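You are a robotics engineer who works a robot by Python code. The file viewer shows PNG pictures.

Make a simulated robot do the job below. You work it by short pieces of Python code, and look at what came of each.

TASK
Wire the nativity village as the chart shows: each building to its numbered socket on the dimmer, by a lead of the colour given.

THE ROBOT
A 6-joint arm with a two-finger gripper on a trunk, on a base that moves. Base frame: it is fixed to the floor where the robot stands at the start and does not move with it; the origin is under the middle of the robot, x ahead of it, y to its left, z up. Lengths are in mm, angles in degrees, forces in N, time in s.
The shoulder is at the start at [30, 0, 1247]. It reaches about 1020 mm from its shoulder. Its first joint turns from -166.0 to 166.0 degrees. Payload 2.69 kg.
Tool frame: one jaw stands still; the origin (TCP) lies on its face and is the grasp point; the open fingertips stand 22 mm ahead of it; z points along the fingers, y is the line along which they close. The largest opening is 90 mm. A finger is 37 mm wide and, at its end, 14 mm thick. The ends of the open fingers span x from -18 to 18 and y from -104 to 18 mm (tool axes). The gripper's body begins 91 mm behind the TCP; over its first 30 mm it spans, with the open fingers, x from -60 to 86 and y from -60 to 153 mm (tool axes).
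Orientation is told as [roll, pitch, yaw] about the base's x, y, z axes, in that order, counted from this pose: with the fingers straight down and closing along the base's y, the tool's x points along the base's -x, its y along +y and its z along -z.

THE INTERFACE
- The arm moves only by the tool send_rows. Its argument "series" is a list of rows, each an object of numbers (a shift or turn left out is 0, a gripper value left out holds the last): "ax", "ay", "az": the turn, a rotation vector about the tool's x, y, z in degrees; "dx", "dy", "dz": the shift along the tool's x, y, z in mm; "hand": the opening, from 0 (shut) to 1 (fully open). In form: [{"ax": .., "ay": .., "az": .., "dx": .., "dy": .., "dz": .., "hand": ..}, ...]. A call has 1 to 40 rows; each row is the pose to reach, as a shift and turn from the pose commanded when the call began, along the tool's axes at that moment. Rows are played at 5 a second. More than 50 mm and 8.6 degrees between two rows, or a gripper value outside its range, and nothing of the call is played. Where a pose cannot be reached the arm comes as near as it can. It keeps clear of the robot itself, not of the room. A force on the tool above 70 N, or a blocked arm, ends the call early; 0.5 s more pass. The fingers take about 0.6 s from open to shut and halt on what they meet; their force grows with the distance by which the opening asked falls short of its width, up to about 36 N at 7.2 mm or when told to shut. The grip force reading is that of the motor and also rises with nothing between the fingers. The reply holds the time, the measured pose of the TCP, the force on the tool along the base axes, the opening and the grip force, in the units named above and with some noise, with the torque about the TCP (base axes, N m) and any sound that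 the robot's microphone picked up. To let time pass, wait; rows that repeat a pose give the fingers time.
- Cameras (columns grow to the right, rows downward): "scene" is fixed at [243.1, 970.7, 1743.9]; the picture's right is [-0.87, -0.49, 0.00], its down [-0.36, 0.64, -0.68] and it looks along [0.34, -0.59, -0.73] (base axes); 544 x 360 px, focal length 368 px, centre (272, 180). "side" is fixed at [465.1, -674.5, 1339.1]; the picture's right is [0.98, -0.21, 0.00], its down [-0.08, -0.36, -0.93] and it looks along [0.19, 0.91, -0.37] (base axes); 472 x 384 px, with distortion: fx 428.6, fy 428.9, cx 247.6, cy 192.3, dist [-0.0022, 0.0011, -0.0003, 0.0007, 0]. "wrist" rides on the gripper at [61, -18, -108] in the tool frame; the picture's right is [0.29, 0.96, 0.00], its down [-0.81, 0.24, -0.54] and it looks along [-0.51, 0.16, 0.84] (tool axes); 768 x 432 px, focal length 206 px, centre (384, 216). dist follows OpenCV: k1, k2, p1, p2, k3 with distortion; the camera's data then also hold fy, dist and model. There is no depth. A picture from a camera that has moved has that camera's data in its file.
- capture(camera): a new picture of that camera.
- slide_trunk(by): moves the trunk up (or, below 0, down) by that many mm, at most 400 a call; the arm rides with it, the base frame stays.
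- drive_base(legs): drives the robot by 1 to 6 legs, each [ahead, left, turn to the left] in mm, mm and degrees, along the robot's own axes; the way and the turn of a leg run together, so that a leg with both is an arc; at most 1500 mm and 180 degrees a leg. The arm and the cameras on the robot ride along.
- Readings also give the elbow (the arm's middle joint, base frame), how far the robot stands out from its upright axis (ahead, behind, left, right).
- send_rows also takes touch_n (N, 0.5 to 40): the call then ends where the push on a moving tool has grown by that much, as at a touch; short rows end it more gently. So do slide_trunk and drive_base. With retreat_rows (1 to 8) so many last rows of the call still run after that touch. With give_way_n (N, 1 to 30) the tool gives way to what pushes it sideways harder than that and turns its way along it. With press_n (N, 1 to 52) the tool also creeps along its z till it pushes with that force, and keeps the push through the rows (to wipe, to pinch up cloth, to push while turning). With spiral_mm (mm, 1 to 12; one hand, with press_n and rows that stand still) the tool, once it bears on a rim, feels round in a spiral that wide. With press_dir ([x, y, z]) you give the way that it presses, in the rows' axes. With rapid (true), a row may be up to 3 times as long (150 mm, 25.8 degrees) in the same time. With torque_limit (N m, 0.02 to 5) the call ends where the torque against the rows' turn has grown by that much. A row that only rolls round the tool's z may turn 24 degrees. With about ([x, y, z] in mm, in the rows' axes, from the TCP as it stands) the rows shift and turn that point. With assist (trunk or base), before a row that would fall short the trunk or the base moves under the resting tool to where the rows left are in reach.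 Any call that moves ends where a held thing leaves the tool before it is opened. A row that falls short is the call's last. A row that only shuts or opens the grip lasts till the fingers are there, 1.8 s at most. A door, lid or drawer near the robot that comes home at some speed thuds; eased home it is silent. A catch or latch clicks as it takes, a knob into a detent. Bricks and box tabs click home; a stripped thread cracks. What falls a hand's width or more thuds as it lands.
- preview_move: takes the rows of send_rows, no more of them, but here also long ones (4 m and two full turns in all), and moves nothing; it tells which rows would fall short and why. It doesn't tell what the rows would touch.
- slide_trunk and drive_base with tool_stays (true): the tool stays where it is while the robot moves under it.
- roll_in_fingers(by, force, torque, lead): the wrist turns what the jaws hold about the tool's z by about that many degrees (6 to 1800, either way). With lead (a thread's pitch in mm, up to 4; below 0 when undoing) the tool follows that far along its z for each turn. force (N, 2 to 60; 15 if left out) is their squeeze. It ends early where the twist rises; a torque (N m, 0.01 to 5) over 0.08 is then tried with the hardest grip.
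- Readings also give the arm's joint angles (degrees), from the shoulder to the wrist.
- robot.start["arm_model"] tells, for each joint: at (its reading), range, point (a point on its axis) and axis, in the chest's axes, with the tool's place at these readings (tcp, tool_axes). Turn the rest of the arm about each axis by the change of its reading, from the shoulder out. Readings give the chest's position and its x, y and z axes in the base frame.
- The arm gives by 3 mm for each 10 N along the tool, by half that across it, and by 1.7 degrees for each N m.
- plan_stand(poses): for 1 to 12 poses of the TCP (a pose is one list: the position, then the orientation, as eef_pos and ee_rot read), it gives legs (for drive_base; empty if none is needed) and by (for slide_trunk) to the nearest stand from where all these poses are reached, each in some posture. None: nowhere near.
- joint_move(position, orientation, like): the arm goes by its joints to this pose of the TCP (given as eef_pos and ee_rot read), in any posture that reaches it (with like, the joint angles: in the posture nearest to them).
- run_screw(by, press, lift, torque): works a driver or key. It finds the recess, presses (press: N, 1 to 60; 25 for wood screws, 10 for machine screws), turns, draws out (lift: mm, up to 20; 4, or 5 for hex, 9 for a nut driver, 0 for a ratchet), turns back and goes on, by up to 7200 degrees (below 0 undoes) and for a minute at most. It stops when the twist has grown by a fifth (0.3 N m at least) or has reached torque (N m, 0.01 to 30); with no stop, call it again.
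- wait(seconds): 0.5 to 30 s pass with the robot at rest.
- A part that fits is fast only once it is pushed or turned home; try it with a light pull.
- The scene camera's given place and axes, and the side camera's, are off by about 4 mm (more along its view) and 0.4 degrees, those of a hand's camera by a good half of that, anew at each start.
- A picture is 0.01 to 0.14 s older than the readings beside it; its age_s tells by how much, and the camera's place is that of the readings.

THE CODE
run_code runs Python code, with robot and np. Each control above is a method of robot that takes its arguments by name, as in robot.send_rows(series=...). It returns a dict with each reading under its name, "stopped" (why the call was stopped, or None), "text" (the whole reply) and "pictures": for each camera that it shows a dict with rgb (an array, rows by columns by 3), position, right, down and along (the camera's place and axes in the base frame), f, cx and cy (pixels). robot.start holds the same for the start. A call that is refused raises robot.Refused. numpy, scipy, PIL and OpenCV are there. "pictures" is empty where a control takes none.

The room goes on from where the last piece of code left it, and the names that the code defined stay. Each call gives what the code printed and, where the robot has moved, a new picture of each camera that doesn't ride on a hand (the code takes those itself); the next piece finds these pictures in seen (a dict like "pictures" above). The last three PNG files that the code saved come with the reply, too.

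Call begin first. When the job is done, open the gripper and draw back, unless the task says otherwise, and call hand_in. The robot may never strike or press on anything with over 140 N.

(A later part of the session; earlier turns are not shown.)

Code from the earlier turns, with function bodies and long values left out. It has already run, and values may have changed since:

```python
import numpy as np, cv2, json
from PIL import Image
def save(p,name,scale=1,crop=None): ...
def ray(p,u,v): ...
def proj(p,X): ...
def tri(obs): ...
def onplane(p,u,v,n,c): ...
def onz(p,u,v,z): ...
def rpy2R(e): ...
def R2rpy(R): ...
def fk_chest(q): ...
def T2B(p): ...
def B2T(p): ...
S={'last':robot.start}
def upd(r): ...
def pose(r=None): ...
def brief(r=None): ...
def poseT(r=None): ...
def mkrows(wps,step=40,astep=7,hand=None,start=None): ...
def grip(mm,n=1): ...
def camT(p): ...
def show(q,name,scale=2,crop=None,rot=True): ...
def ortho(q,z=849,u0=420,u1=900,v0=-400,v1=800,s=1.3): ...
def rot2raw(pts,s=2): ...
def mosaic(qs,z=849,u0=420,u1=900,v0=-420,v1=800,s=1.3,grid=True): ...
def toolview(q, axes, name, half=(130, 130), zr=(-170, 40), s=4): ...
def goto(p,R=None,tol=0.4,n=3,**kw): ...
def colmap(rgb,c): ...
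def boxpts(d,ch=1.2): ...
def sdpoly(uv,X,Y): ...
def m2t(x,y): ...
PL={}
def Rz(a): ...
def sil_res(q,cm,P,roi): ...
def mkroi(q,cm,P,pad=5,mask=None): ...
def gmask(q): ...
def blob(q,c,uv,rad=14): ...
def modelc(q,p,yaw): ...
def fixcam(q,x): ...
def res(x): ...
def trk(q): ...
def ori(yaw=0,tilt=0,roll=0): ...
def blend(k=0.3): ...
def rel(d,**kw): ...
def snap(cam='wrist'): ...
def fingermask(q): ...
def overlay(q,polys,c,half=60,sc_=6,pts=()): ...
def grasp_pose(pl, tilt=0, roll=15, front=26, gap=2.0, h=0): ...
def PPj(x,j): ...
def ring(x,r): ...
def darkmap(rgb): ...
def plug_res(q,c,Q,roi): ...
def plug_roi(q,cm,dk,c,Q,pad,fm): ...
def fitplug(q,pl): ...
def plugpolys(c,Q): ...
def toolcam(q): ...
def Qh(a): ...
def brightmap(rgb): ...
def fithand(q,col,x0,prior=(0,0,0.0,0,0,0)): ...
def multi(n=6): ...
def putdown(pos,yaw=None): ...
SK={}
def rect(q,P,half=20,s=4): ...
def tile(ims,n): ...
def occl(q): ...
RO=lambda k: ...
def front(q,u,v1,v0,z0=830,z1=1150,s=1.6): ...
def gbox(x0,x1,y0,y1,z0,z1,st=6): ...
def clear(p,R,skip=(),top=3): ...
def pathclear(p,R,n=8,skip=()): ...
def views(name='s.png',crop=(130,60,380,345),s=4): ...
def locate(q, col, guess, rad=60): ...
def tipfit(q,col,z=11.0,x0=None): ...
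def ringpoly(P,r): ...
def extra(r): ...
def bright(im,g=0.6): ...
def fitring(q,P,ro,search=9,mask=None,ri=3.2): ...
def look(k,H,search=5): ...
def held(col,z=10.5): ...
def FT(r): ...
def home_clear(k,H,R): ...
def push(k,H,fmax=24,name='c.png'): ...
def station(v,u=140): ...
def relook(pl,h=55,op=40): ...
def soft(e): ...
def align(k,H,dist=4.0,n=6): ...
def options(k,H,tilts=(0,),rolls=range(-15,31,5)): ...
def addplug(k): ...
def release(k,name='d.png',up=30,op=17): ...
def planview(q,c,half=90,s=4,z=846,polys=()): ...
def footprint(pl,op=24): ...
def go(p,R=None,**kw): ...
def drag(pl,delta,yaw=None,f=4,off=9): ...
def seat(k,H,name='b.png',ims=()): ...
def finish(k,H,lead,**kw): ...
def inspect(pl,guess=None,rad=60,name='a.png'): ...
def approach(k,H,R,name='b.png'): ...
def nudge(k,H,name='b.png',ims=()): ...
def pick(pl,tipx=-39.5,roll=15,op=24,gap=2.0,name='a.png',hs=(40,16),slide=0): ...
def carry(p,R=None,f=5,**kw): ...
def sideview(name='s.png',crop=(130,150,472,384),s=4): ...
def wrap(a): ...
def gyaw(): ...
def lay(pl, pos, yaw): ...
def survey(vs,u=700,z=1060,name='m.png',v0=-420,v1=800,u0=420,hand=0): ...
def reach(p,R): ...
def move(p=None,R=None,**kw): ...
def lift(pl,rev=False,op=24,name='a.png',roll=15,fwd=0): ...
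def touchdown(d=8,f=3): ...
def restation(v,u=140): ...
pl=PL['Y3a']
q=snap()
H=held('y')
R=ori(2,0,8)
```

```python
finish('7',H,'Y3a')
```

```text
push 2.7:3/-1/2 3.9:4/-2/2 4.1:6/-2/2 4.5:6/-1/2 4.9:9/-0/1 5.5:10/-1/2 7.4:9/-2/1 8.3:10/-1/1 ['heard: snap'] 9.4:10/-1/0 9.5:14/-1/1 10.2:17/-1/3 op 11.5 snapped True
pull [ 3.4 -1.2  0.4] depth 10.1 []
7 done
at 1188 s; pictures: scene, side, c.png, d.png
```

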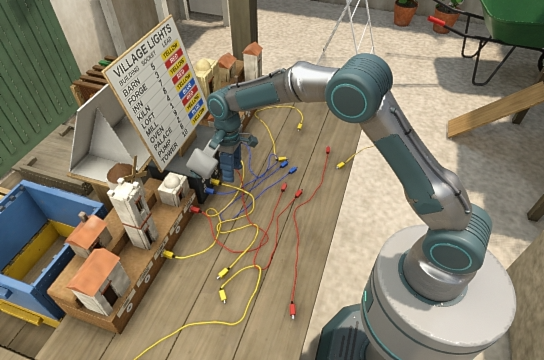

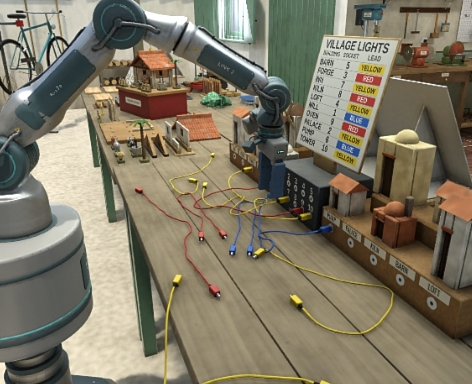

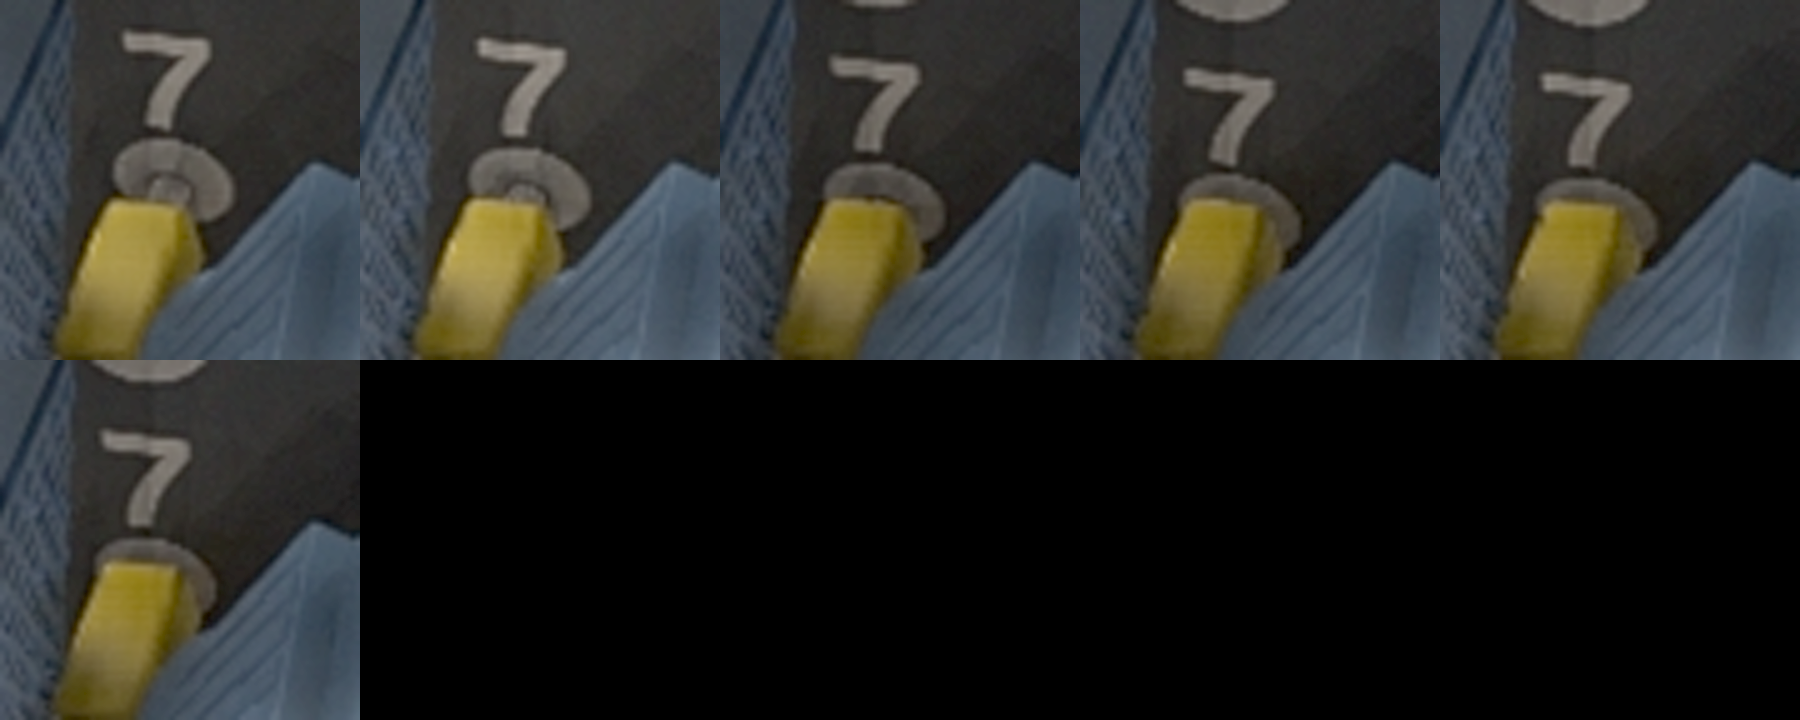

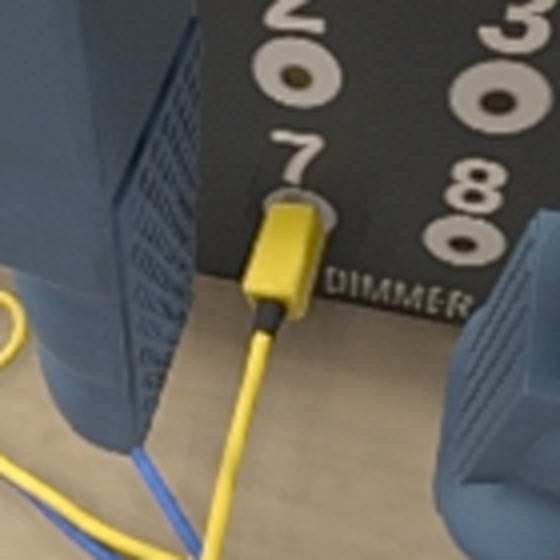

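```python
rel([-30,0,50])
pl=PL['Y3b'];inspect(pl,[702,490],25)
```

```text
seen [(array([699.5, 487.4, 848.6]), 66, np.float64(0.23))]
clear [(83.4, 'mov', 'plugTOWER'), (86.9, 'wrist', 'TOWER')]
at 1192 s; pictures: scene, side, a.png
```

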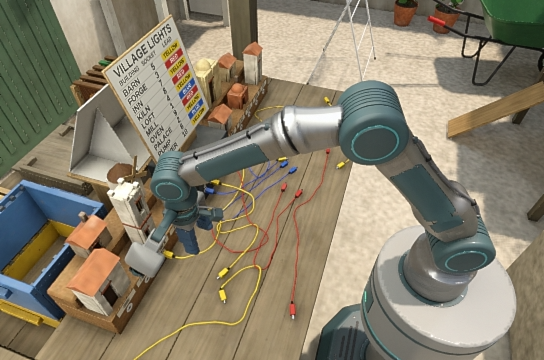

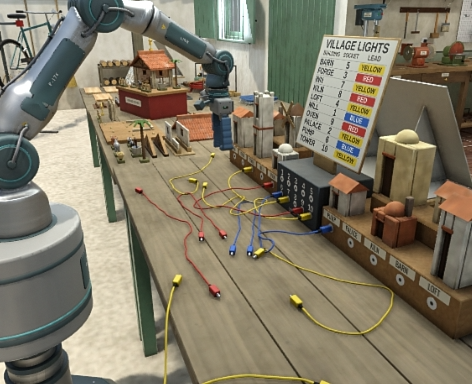

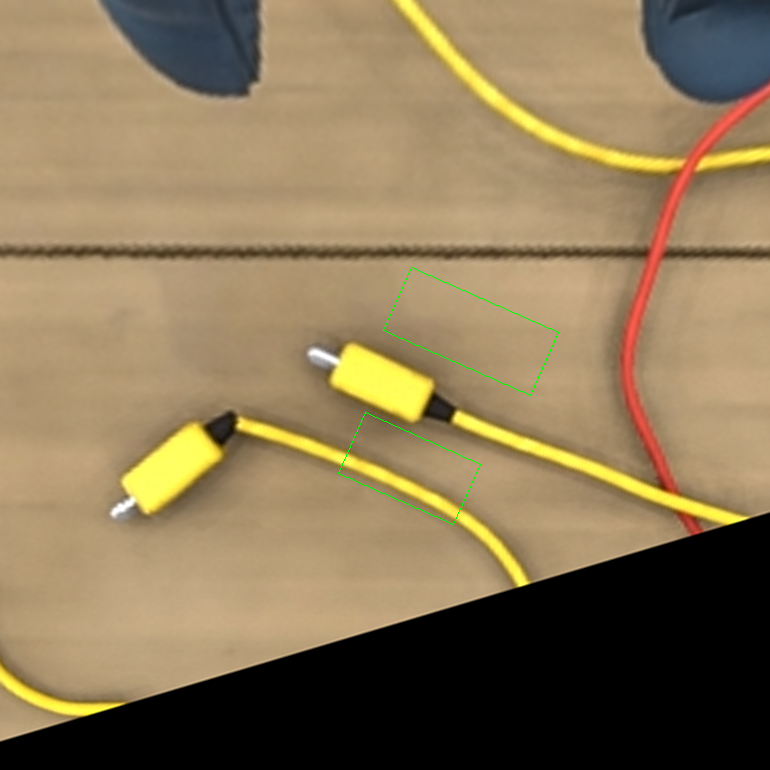

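```python
drag(pl,[26,26]);pl['p']=pl['p']-[5,5,0]
inspect(pl,None,30,name='b.png')
```

```text
touch z 875.6
t 1199.7 T [725.  512.1 876.1] rpyT [ -0.2   0.1 -23.7] F [-2.2  0.8  3.9] open 7.2 0.1 q [-17.5  37.6   0.   96.   -0.1  46.5  41.9] stop None
seen [(array([711.5, 491.1, 848.6]), 62, np.float64(0.23))]
clear [(75.0, 'mov', 'plugTOWER'), (77.8, 'wrist', 'TOWER')]
at 1202 s; pictures: scene, side, b.png
```

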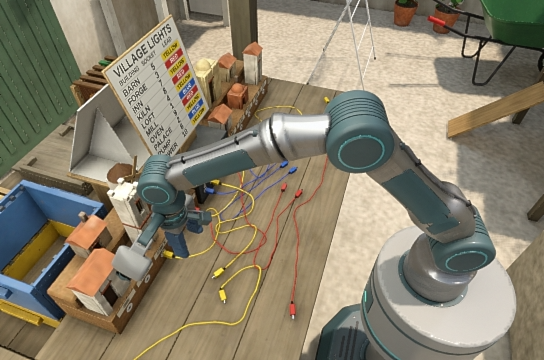

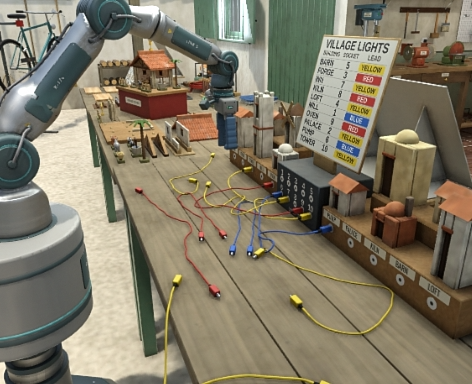

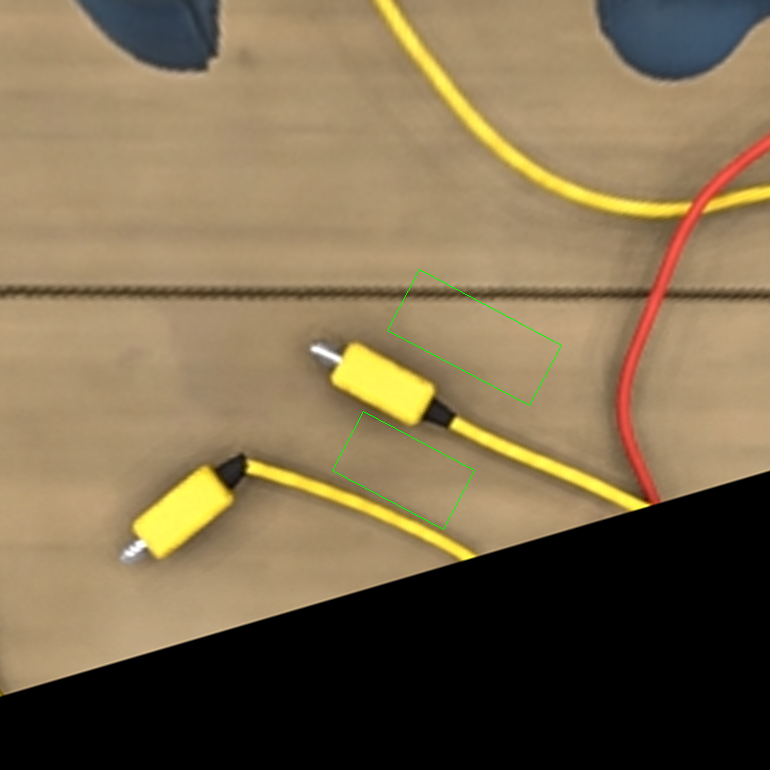

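```python
p,R=grasp_pose(pl,0,15,29);go(p+[0,0,90],R,hand=24/90)
pick(pl,tipx=-40)
H=held('y');options('INN',H,(0,3,5),range(-10,36,5))
carry([725,540,900],ori(62,0,15),f=3);brief()
carry([750,620,905],ori(62,0,15),f=3);brief();views('s.png',(130,150,320,350),5)
```

```text
fit [711.1 490.3 848.6] 62.4 0.197 d [-0.4 -0.7  0. ]
fit [711.8 491.2 848.6] 61.8 0.196 d [0.7 0.9 0. ]
touchdown 860.9 1.4
 more 860.9 1.1
 more 860.9 3.2
z 864.0 860.9 trim 0.7 opening 11.3 11.3 35.7
in hand [-15.   -7.   10.5  -0.2   0.6 -12.9] 0.18 tip [-38.   -7.1  10.7] opening 11.3
INN tilt 0 -10:-4 block/INN | -5:-4 block/INN | 0:-4 block/INN | 5:-4 block/INN | 10:-4 block/INN | 15:-4 block/INN | 20:-4 block/INN | 25:-9 big/INN | 30:-10 big/INN | 35:-8 wrist/TOWER
INN tilt 3 -10:2 block/INN | -5:2 block/INN | 0:2 block/INN | 5:2 block/INN | 10:2 block/INN | 15:2 block/INN | 20:-0 big/INN | 25:-8 big/INN | 30:-5 big/INN | 35:-4 big/INN
INN tilt 5 -10:5 block/INN | -5:5 block/INN | 0:5 block/INN | 5:5 block/INN | 10:5 block/INN | 15:5 block/INN | 20:1 big/INN | 25:-7 big/INN | 30:-4 big/INN | 35:-3 big/INN
t 1221.1 T [724.7 541.1 899.6] rpyT [15.   0.  61.8] F [-0.1 -1.5 -0.1] open 11.3 35.5 q [-15.9  42.2   0.   84.1  11.7  64.7 -51.3] stop None
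t 1224.9 T [750.8 622.1 905.5] rpyT [14.7 -0.2 62.3] F [-0.9 -0.4  0.1] open 11.3 36.1 q [-21.9  48.5   0.   70.7  12.1  70.4 -44.9] stop None
at 1225 s; pictures: scene, side, a.png, s.png
```

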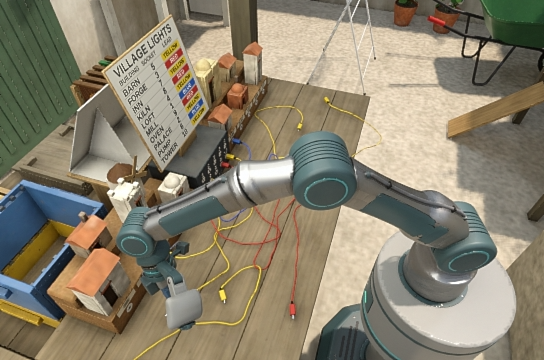

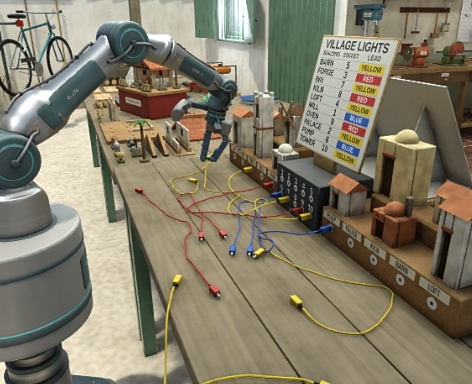

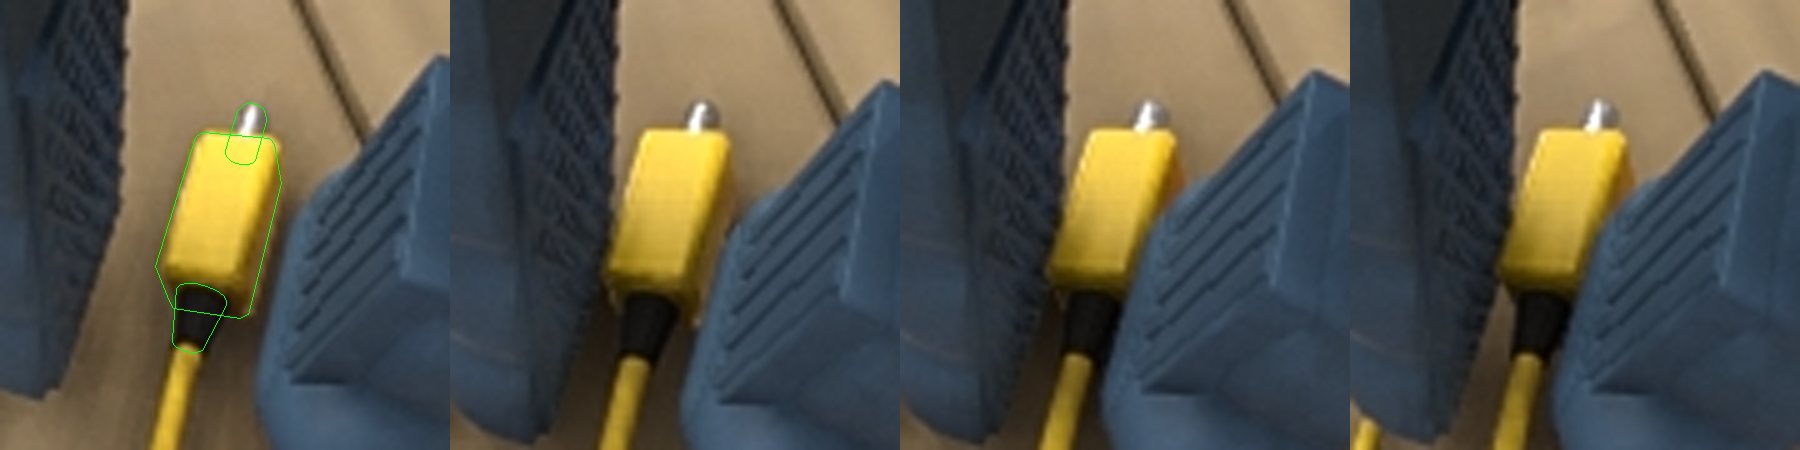

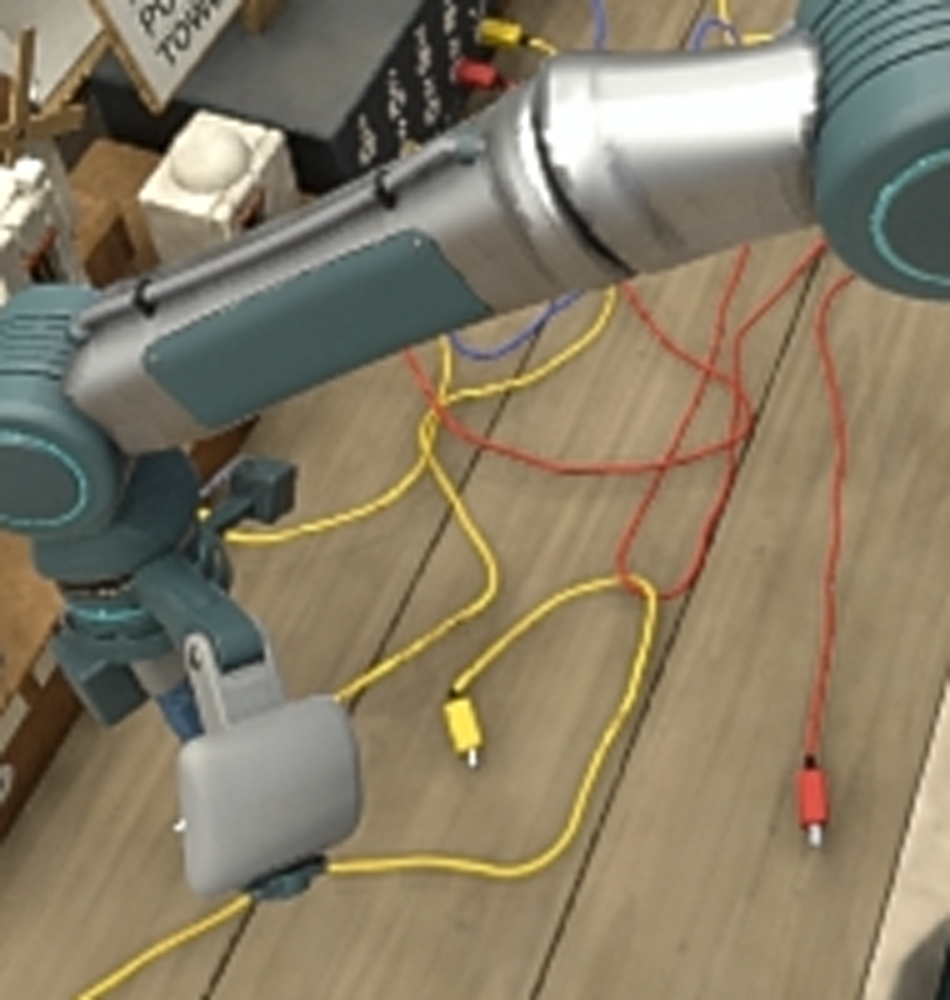

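```python
carry([755,655,915],ori(25,2,12),f=3)
R=ori(0,4,10);carry([765,665,910],R,f=3);H=held('y');print(home_clear('INN',H,R));options('INN',H,(4,),(5,10,15))
approach('INN',H,R)
```

```text
in hand [-15.5  -7.1  10.5  -0.1   0.9 -13.9] 0.141 tip [-38.5  -7.2  10.9] opening 11.3
[(3.5, 'block', 'INN'), (18.2, 'flange', 'INN')]
INN tilt 4 5:4 block/INN | 10:4 block/INN | 15:4 block/INN
clear at home [(3.5, 'block', 'INN'), (18.2, 'flange', 'INN')]
ring (array([868.1, 659.8, 878.5]), np.float64(0.9460260478731112), np.float64(0.9640918580375782)) d [12.1 -0.3 -0.5]
 align [ 5.6 -0.4  0.3] 0.94
at touch [0.1 0.1 0.3] 0.4 0.9 [-3.5  0.1  1.2] 11.3
at 1234 s; pictures: scene, side, b.png
```

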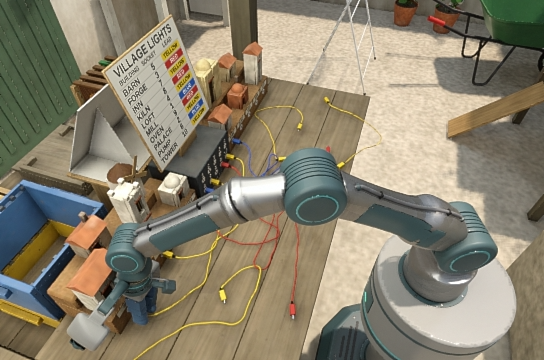

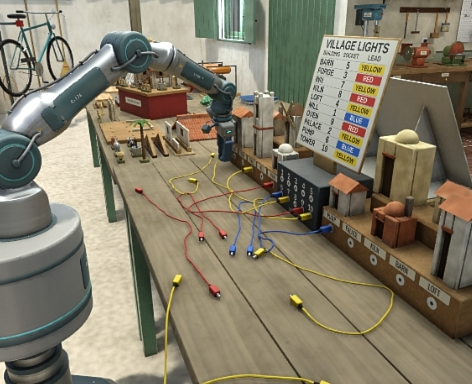

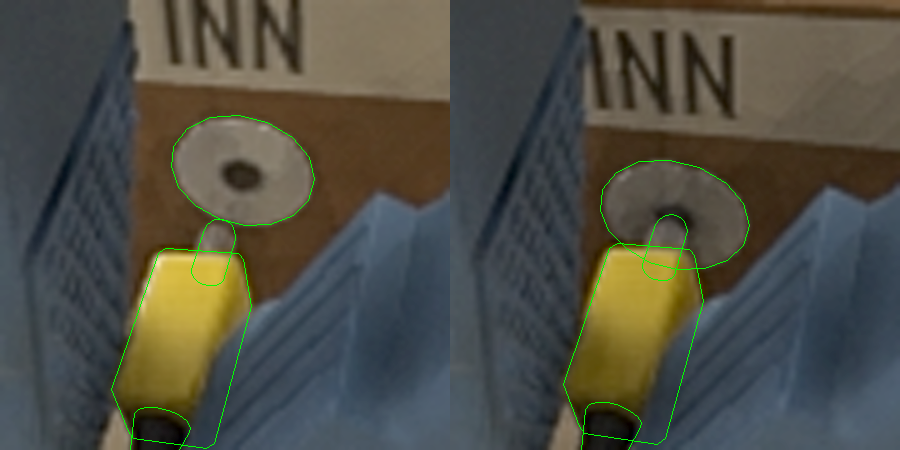

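```python
if finish('INN',H,'Y3b'):
    rel([-40,0,40])
    survey([(680,480),(680,250),(660,50)],z=1060,v0=-150,v1=820)
```

```text
push 2.0:3/0/1 3.7:4/-1/2 2.6:7/-1/3 3.0:8/-1/2 3.6:9/-2/2 4.9:12/-1/4 6.6:10/-2/2 10.2:11/-0/2 ['heard: snap'] 10.3:14/-0/2 10.4:17/-2/2 op 11.3 snapped True
pull [ 4.4  0.8 -0.9] depth 10.3 []
INN done
at 1254 s; pictures: scene, side, c.png, d.png, m.png
```

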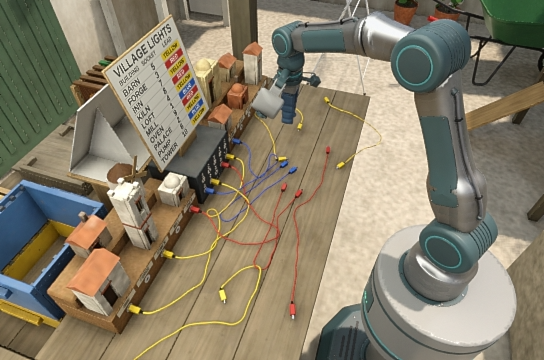

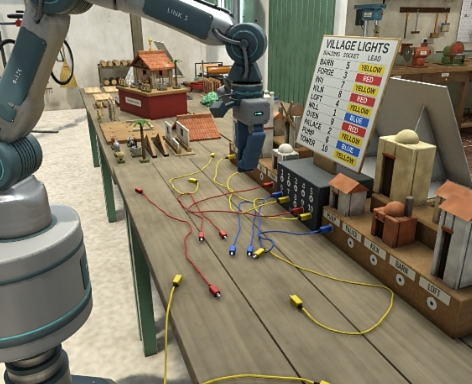

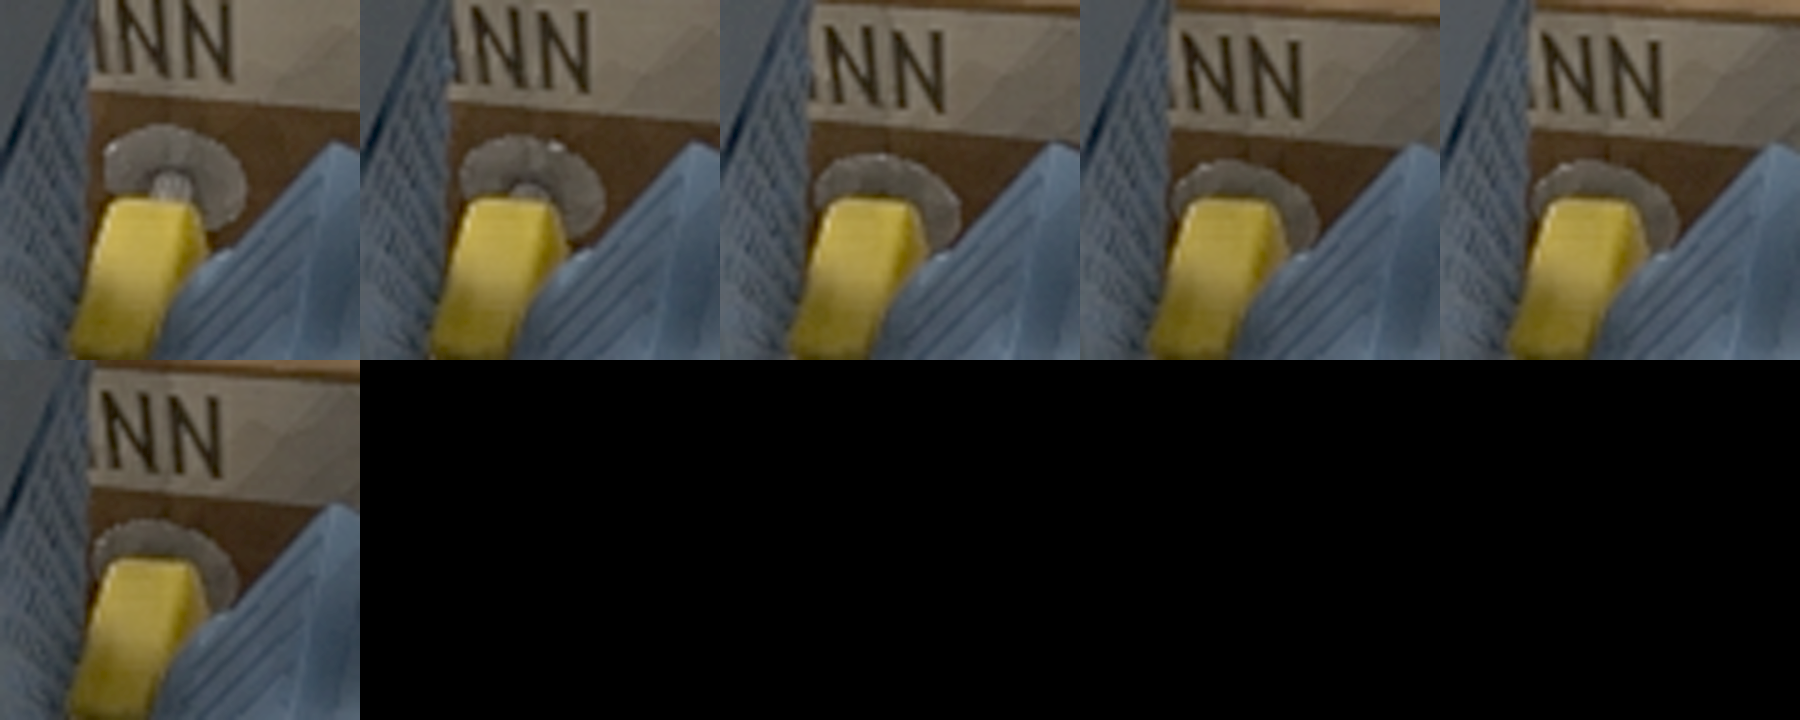

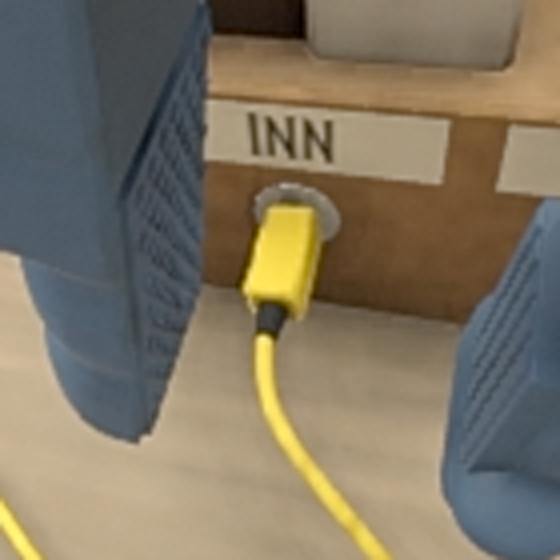

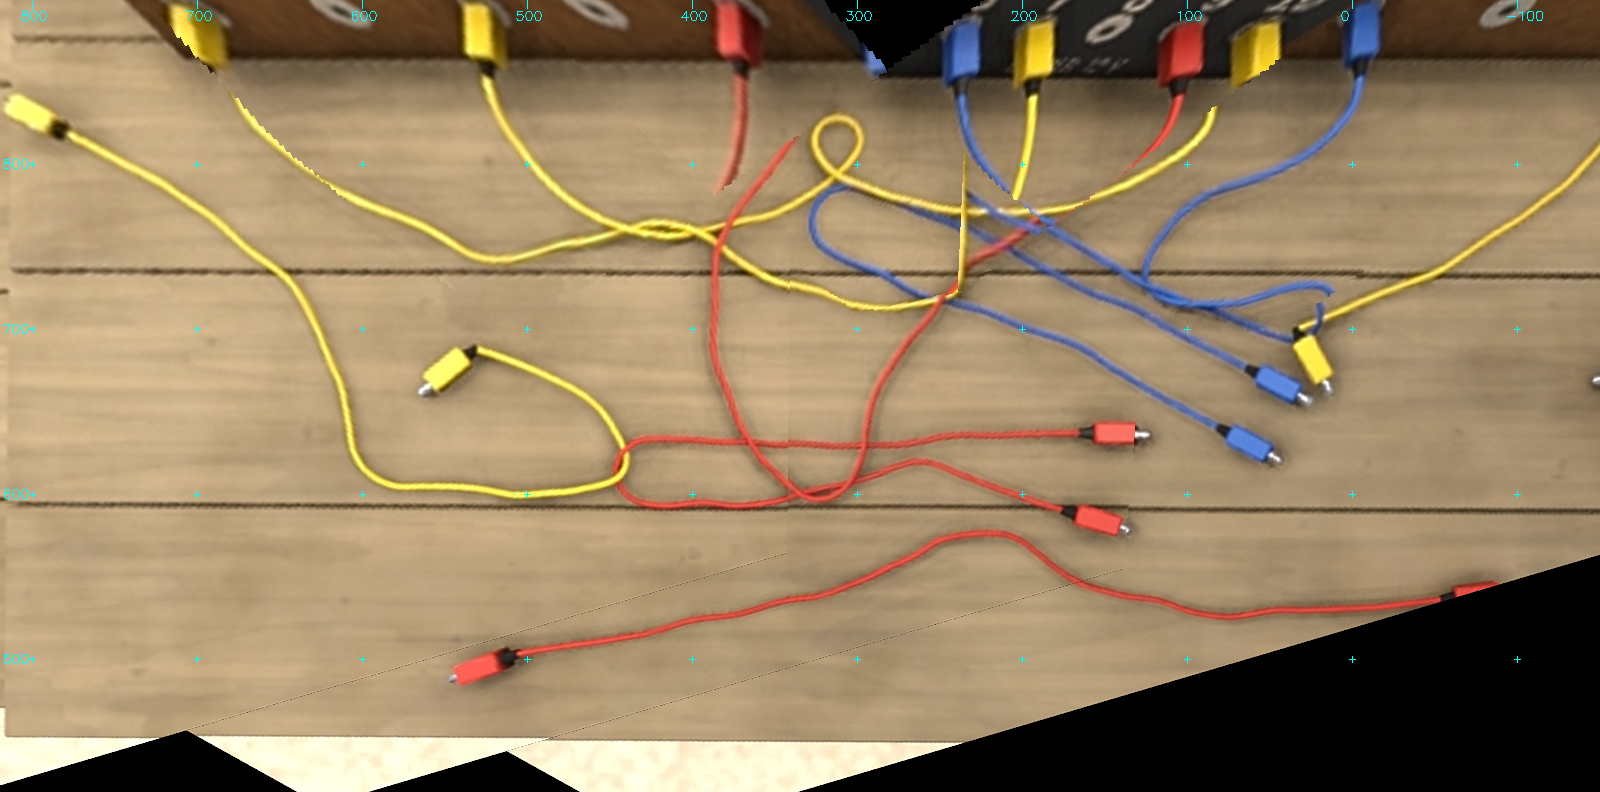

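```python
def sweep(pts,yaw=0,f=4):
    R=ori(yaw,0,0);a=pts[0]
    go([a[0],a[1],920],R,hand=4/90);move([a[0],a[1],874],k=0.5);r=move([a[0],a[1],856],step=1,touch_n=3);z=poseT()[0][2];print('touch z',z)
    assert r['stopped'] and z<864.5
    S['cmd']=(np.array([a[0],a[1],z+0.7]),R)
    for b in pts[1:]:
        r=move([b[0],b[1],z+0.7],step=6,touch_n=f,k=0);brief()
        if r['stopped']: break
sweep([(683,340),(700,410),(712,478)])
views('s.png',(150,150,340,340),5)
rel([0,-8,0],k=0);rel([0,0,60],step=20)
survey([(680,350)],z=1060,v0=0,v1=700)
```

```text
touch z 862.7
t 1264.8 T [699.7 410.4 862.7] rpyT [ 0.1  0.1 -0.1] F [-0.  -0.7 -0.2] open 4.3 0.1 q [ -7.8  33.5   0.  106.4   0.2  40.    8.3] stop None
t 1267.7 T [711.  458.2 861.4] rpyT [ 0.   0.  -0.3] F [ 1.5 -1.6  0.9] open 4.3 0.1 q [-12.7  35.4   0.  102.7   0.   41.8  13.7] stop stopped in row 10: the force on the tool changed by as much as was asked; the commanded pose now lies on the row's line, as far along as the tool got
at 1271 s; pictures: scene, side, s.png, m.png
```

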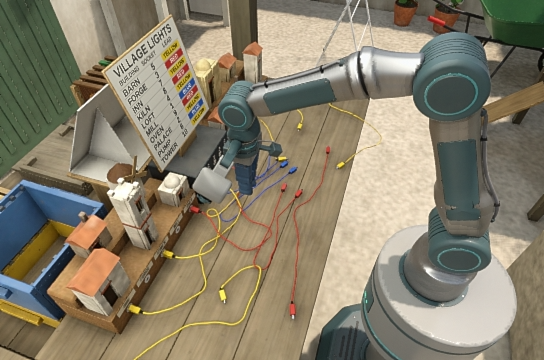

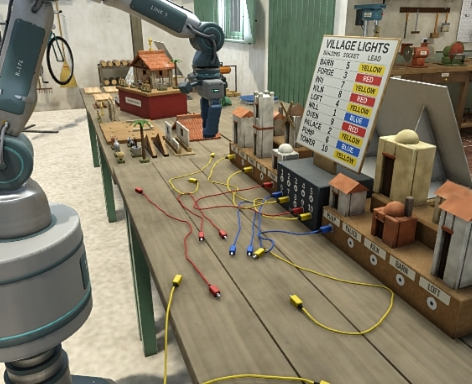

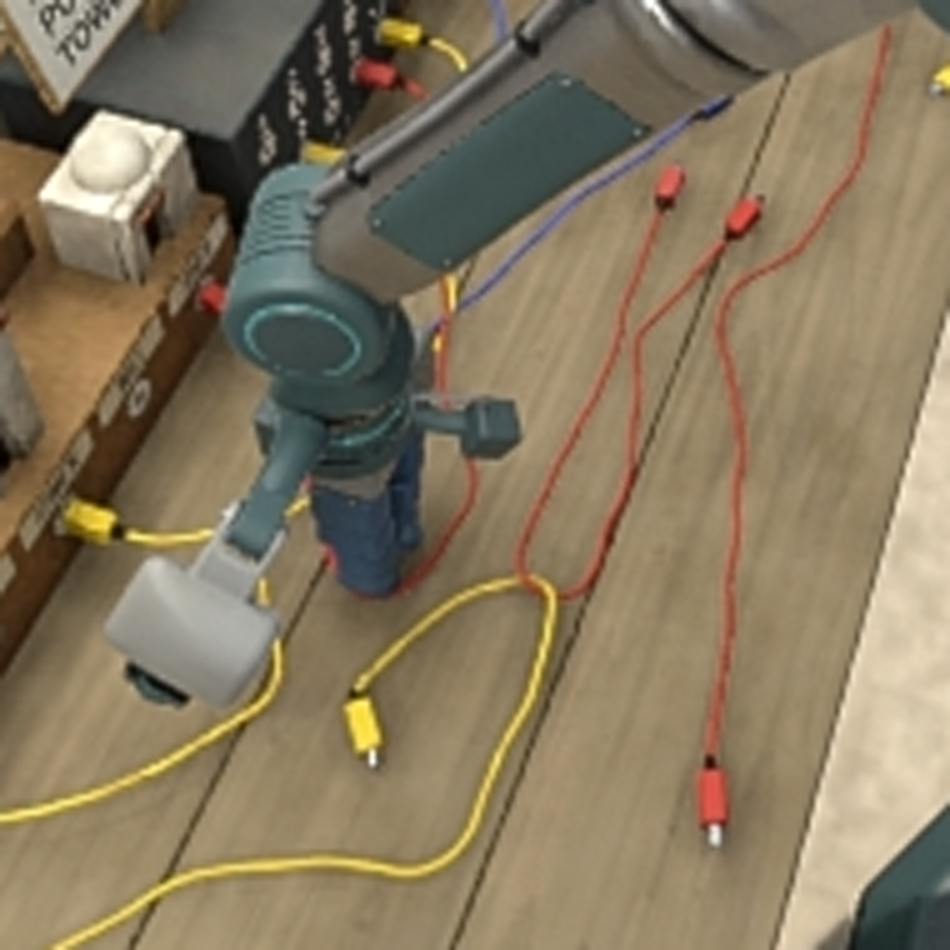

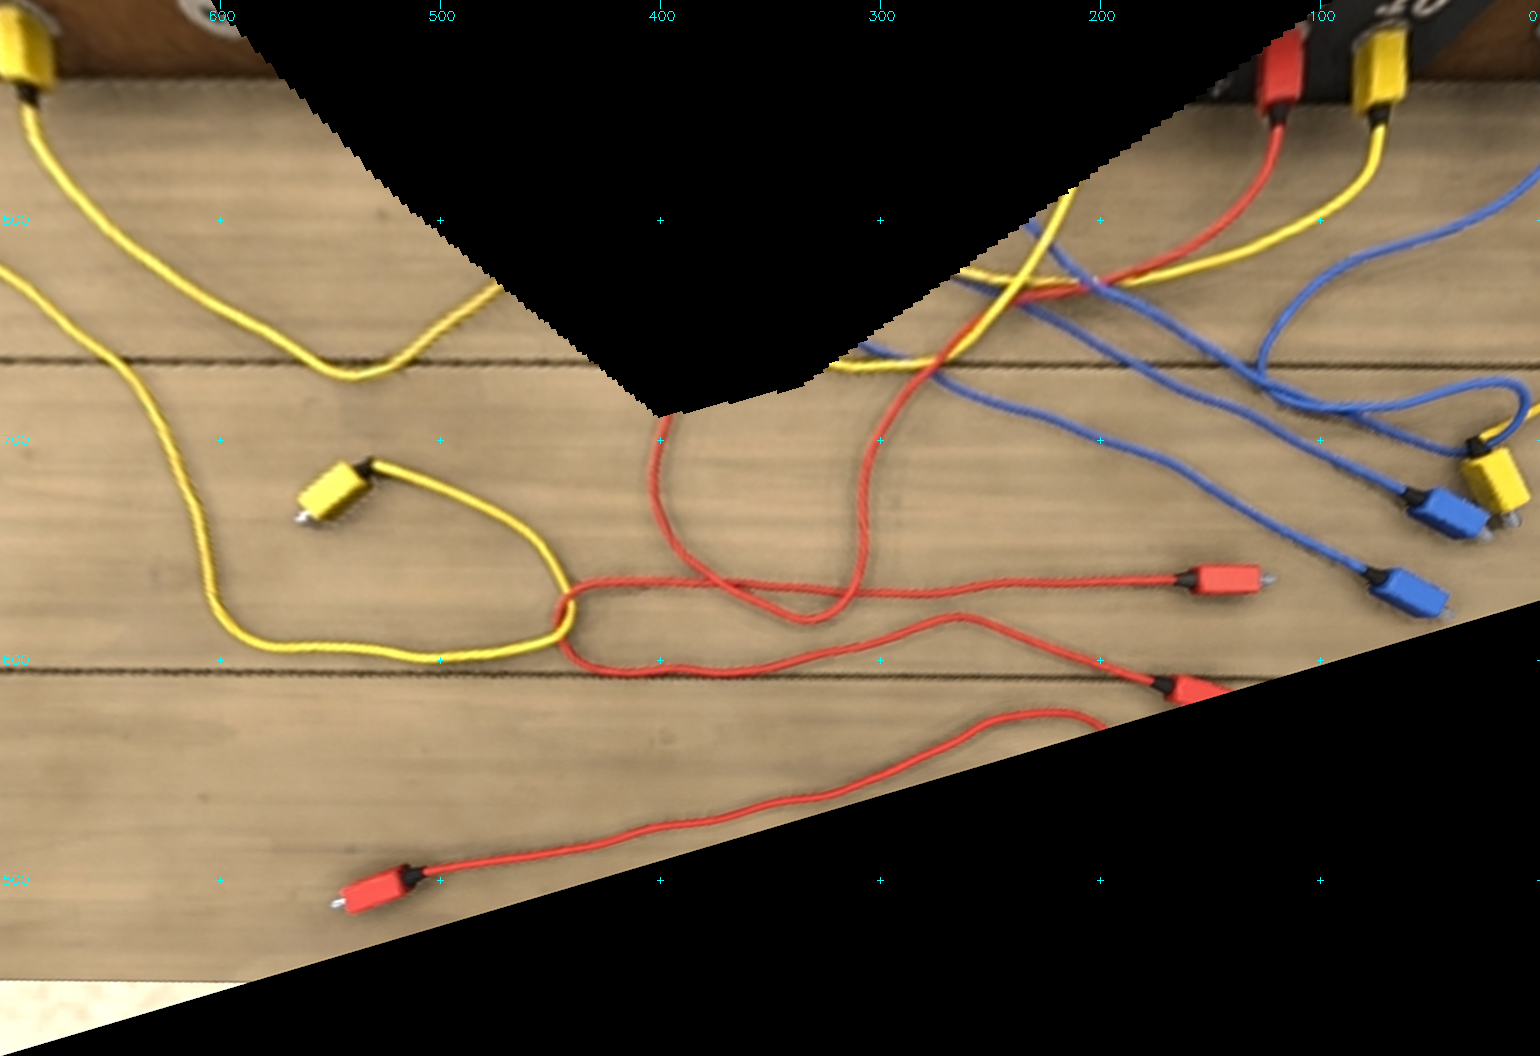

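```python
pl=PL['B1b'];inspect(pl,[630,61],20,name='b.png')
p,R=grasp_pose(pl,0,15,29);go(p+[0,0,90],R,hand=24/90);brief()
pick(pl,tipx=-40)
H=held('b');options('MILL',H,(0,3,5),range(-15,26,5))
```

```text
seen [(array([630.6,  62.3, 848.6]), -118, np.float64(0.16))]
clear [(120.7, 'big', 'dimmer'), (126.7, 'big', 'PUMP')]
t 1277.1 T [643.9  75.6 952.2] rpyT [  15.     0.1 -117.6] F [ 0.2 -0.7 -0.1] open 24.0 0.1 q [ 29.6  19.7   0.  114.4   1.2  30.8  87.7] stop None
fit [632.7  63.4 848.6] -118.0 0.168 d [2.1 1.1 0. ]
fit [632.9  63.8 848.6] -117.9 0.182 d [0.3 0.4 0. ]
touchdown 862.5 0.6
 more 862.4 2.2
 more 862.4 4.0
z 863.4 862.4 trim -1.4 opening 11.9 11.9 35.5
in hand [-15.6  -7.   10.5  -2.3  -3.6 -15. ] 0.202 tip [-38.5  -7.9   9.1] opening 11.9
MILL tilt 0 -15:-8 wrist/TOWER | -10:-6 wrist/TOWER | -5:2 wrist/TOWER | 0:1 big/TOWER | 5:-11 big/TOWER | 10:-17 big/TOWER | 15:-17 big/TOWER | 20:-17 big/TOWER | 25:-17 big/TOWER
MILL tilt 3 -15:-6 big/INN | -10:1 big/INN | -5:10 wrist/TOWER | 0:1 big/TOWER | 5:-10 big/TOWER | 10:-10 big/TOWER | 15:-10 big/TOWER | 20:-10 big/TOWER | 25:-10 big/TOWER
MILL tilt 5 -15:-4 big/INN | -10:2 big/INN | -5:12 big/TOWER | 0:1 big/TOWER | 5:-6 big/TOWER | 10:-6 big/TOWER | 15:-6 big/TOWER | 20:-6 big/TOWER | 25:-6 big/TOWER
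at 1292 s; pictures: scene, side, b.png, a.png
```

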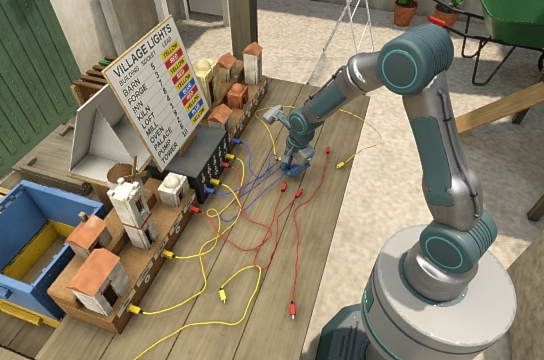

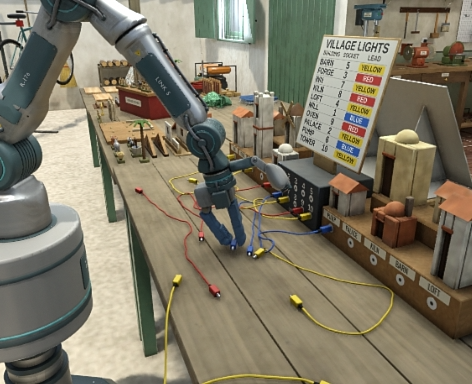

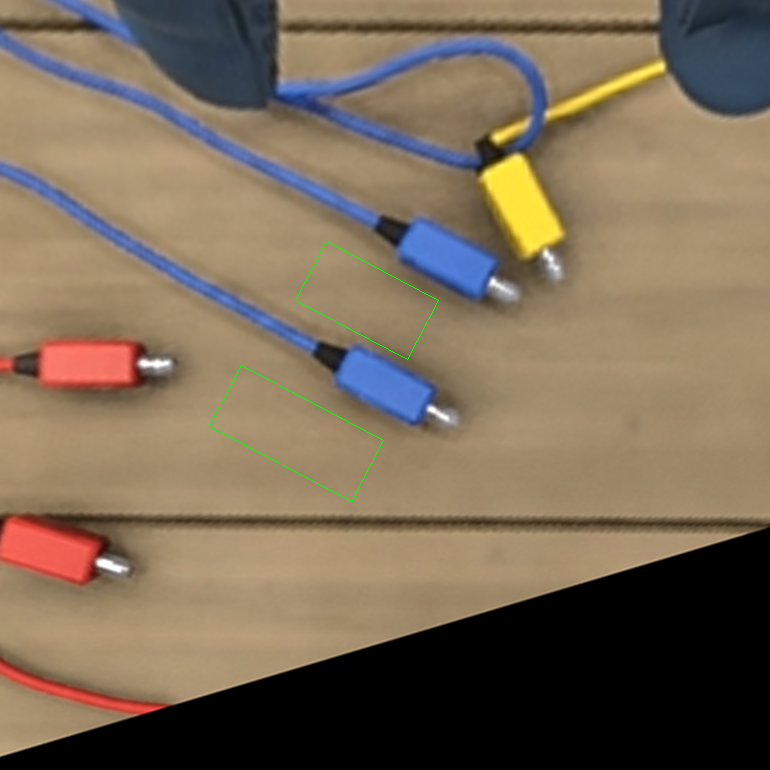

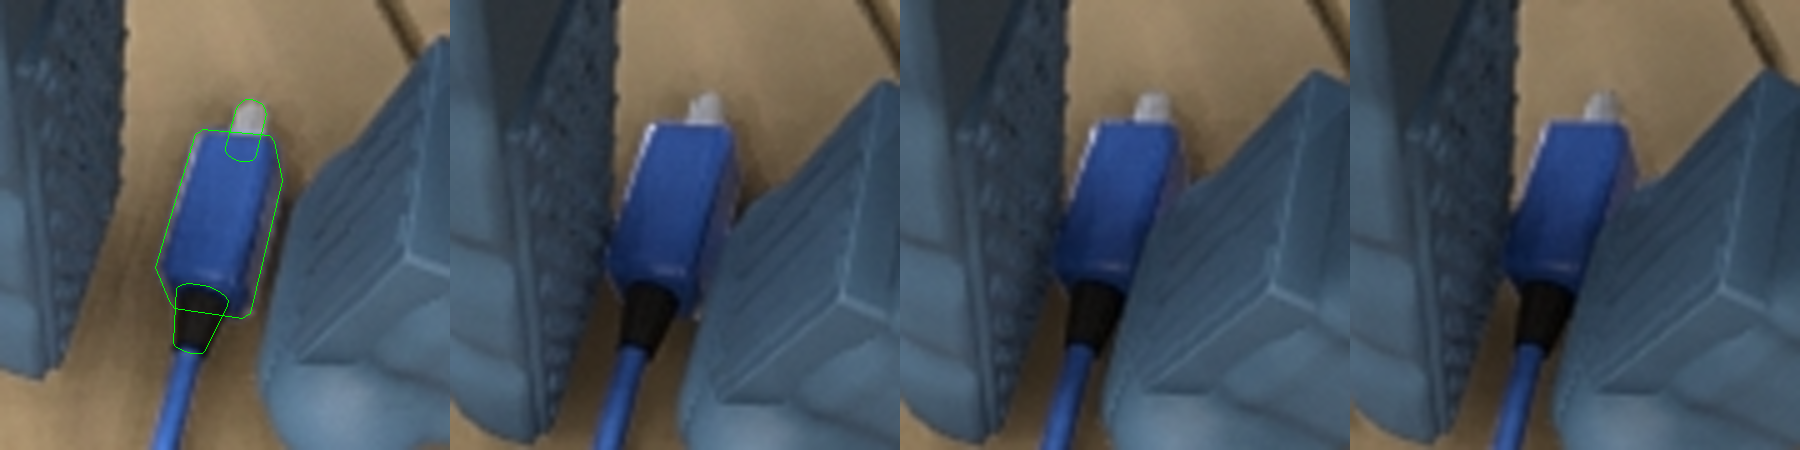

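```python
carry([650,100,970],ori(-85,0,12));carry([700,240,1030],ori(-20,0,5));R=ori(1,3,-5);carry([750,400,960],R,f=3);carry([765,425,915],R,f=3)
H=held('b');print(home_clear('MILL',H,R));views('s.png',(150,130,340,330),5)
approach('MILL',H,R)
```

```text
in hand [-16.6  -7.3  10.5  -1.2  -2.6 -15.5] 0.136 tip [-39.5  -7.8   9.5] opening 11.9
[(10.9, 'wrist', 'TOWER'), (11.5, 'big', 'TOWER')]
clear at home [(10.9, 'wrist', 'TOWER'), (11.5, 'big', 'TOWER')]
ring (array([868.1, 420.4, 878.8]), np.float64(0.9441585317495761), np.float64(0.9924843423799582)) d [12.9 -0.9  1.4]
 align [6.5 0.4 0.4] 0.94
at touch [0.9 0.2 0.1] 1.1 0.89 [-0.8  0.2  1.5] 11.9
at 1319 s; pictures: scene, side, s.png, b.png
```

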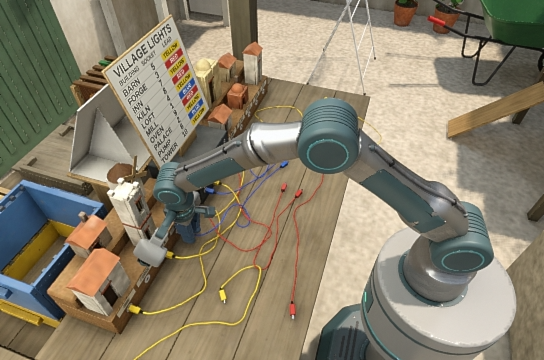

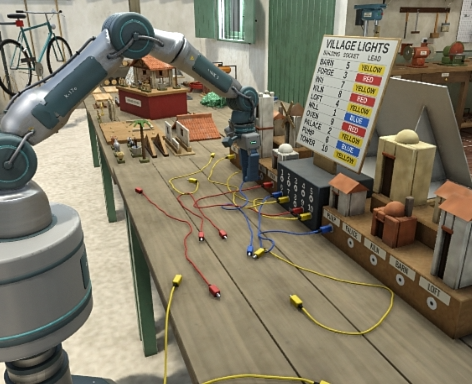

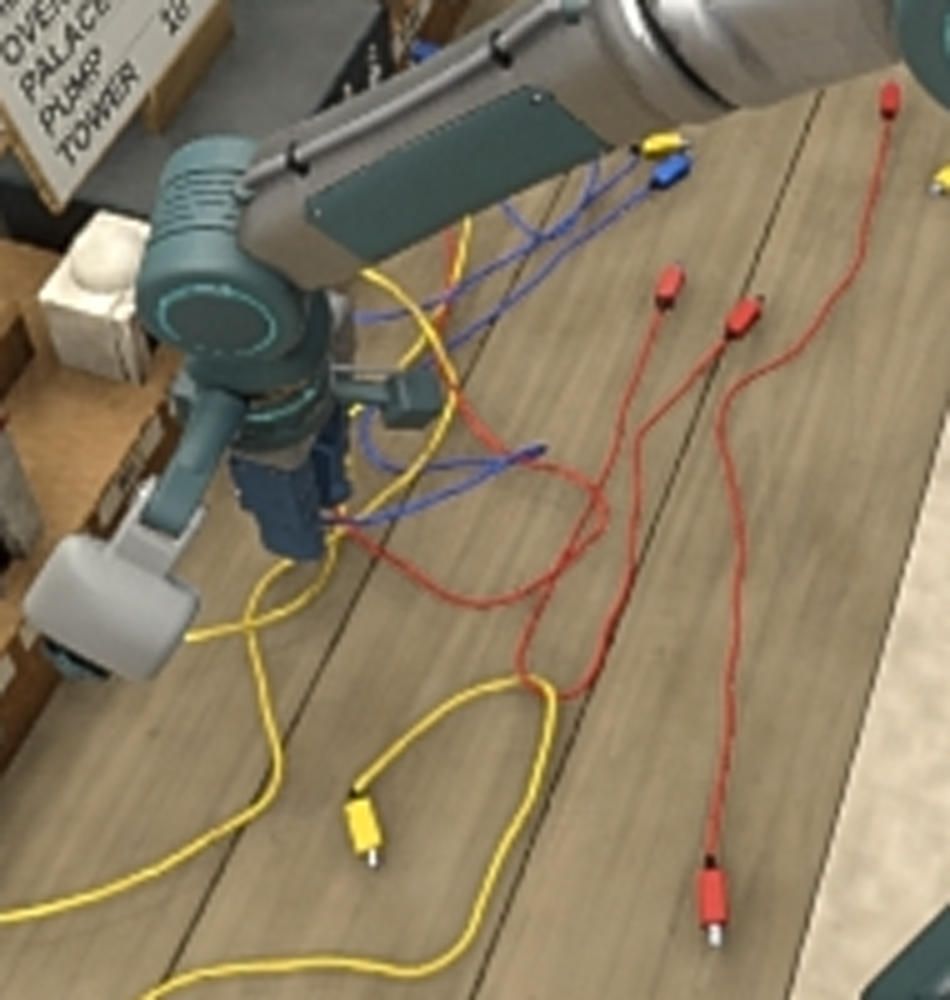

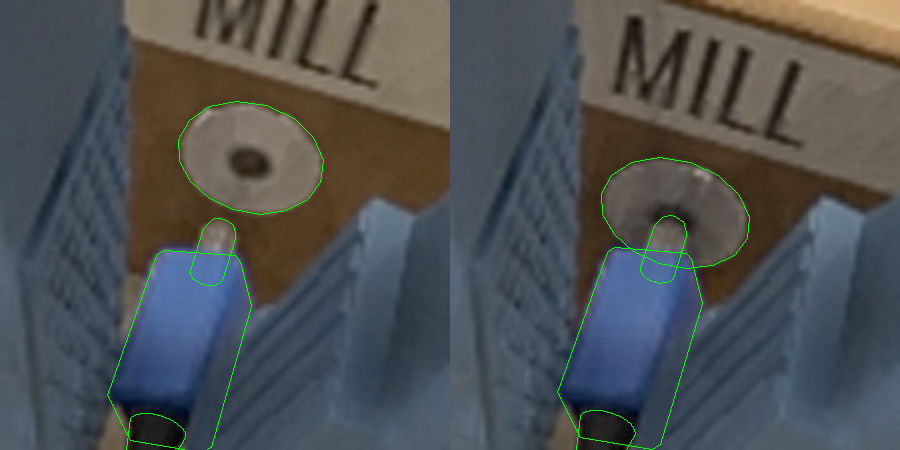

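```python
if finish('MILL',H,'B1b'):
    rel([-40,0,40])
    pl=PL['B1a'];inspect(pl,[666,45],20,name='b.png')
```

```text
push -0.5:5/0/1 -0.4:7/1/2 -0.3:10/-1/2 3.0:9/1/3 3.4:10/0/1 2.9:13/0/3 4.7:12/1/4 7.3:11/1/4 ['heard: snap'] 7.4:13/1/3 7.5:17/2/4 op 11.9 snapped True
pull [ 5.3  0.5 -2.8] depth 7.5 []
MILL done
seen [(array([666.6,  44.6, 848.6]), -118, np.float64(0.17))]
clear [(90.8, 'big', 'PUMP'), (102.3, 'big', 'dimmer')]
at 1335 s; pictures: scene, side, c.png, d.png, b.png
```

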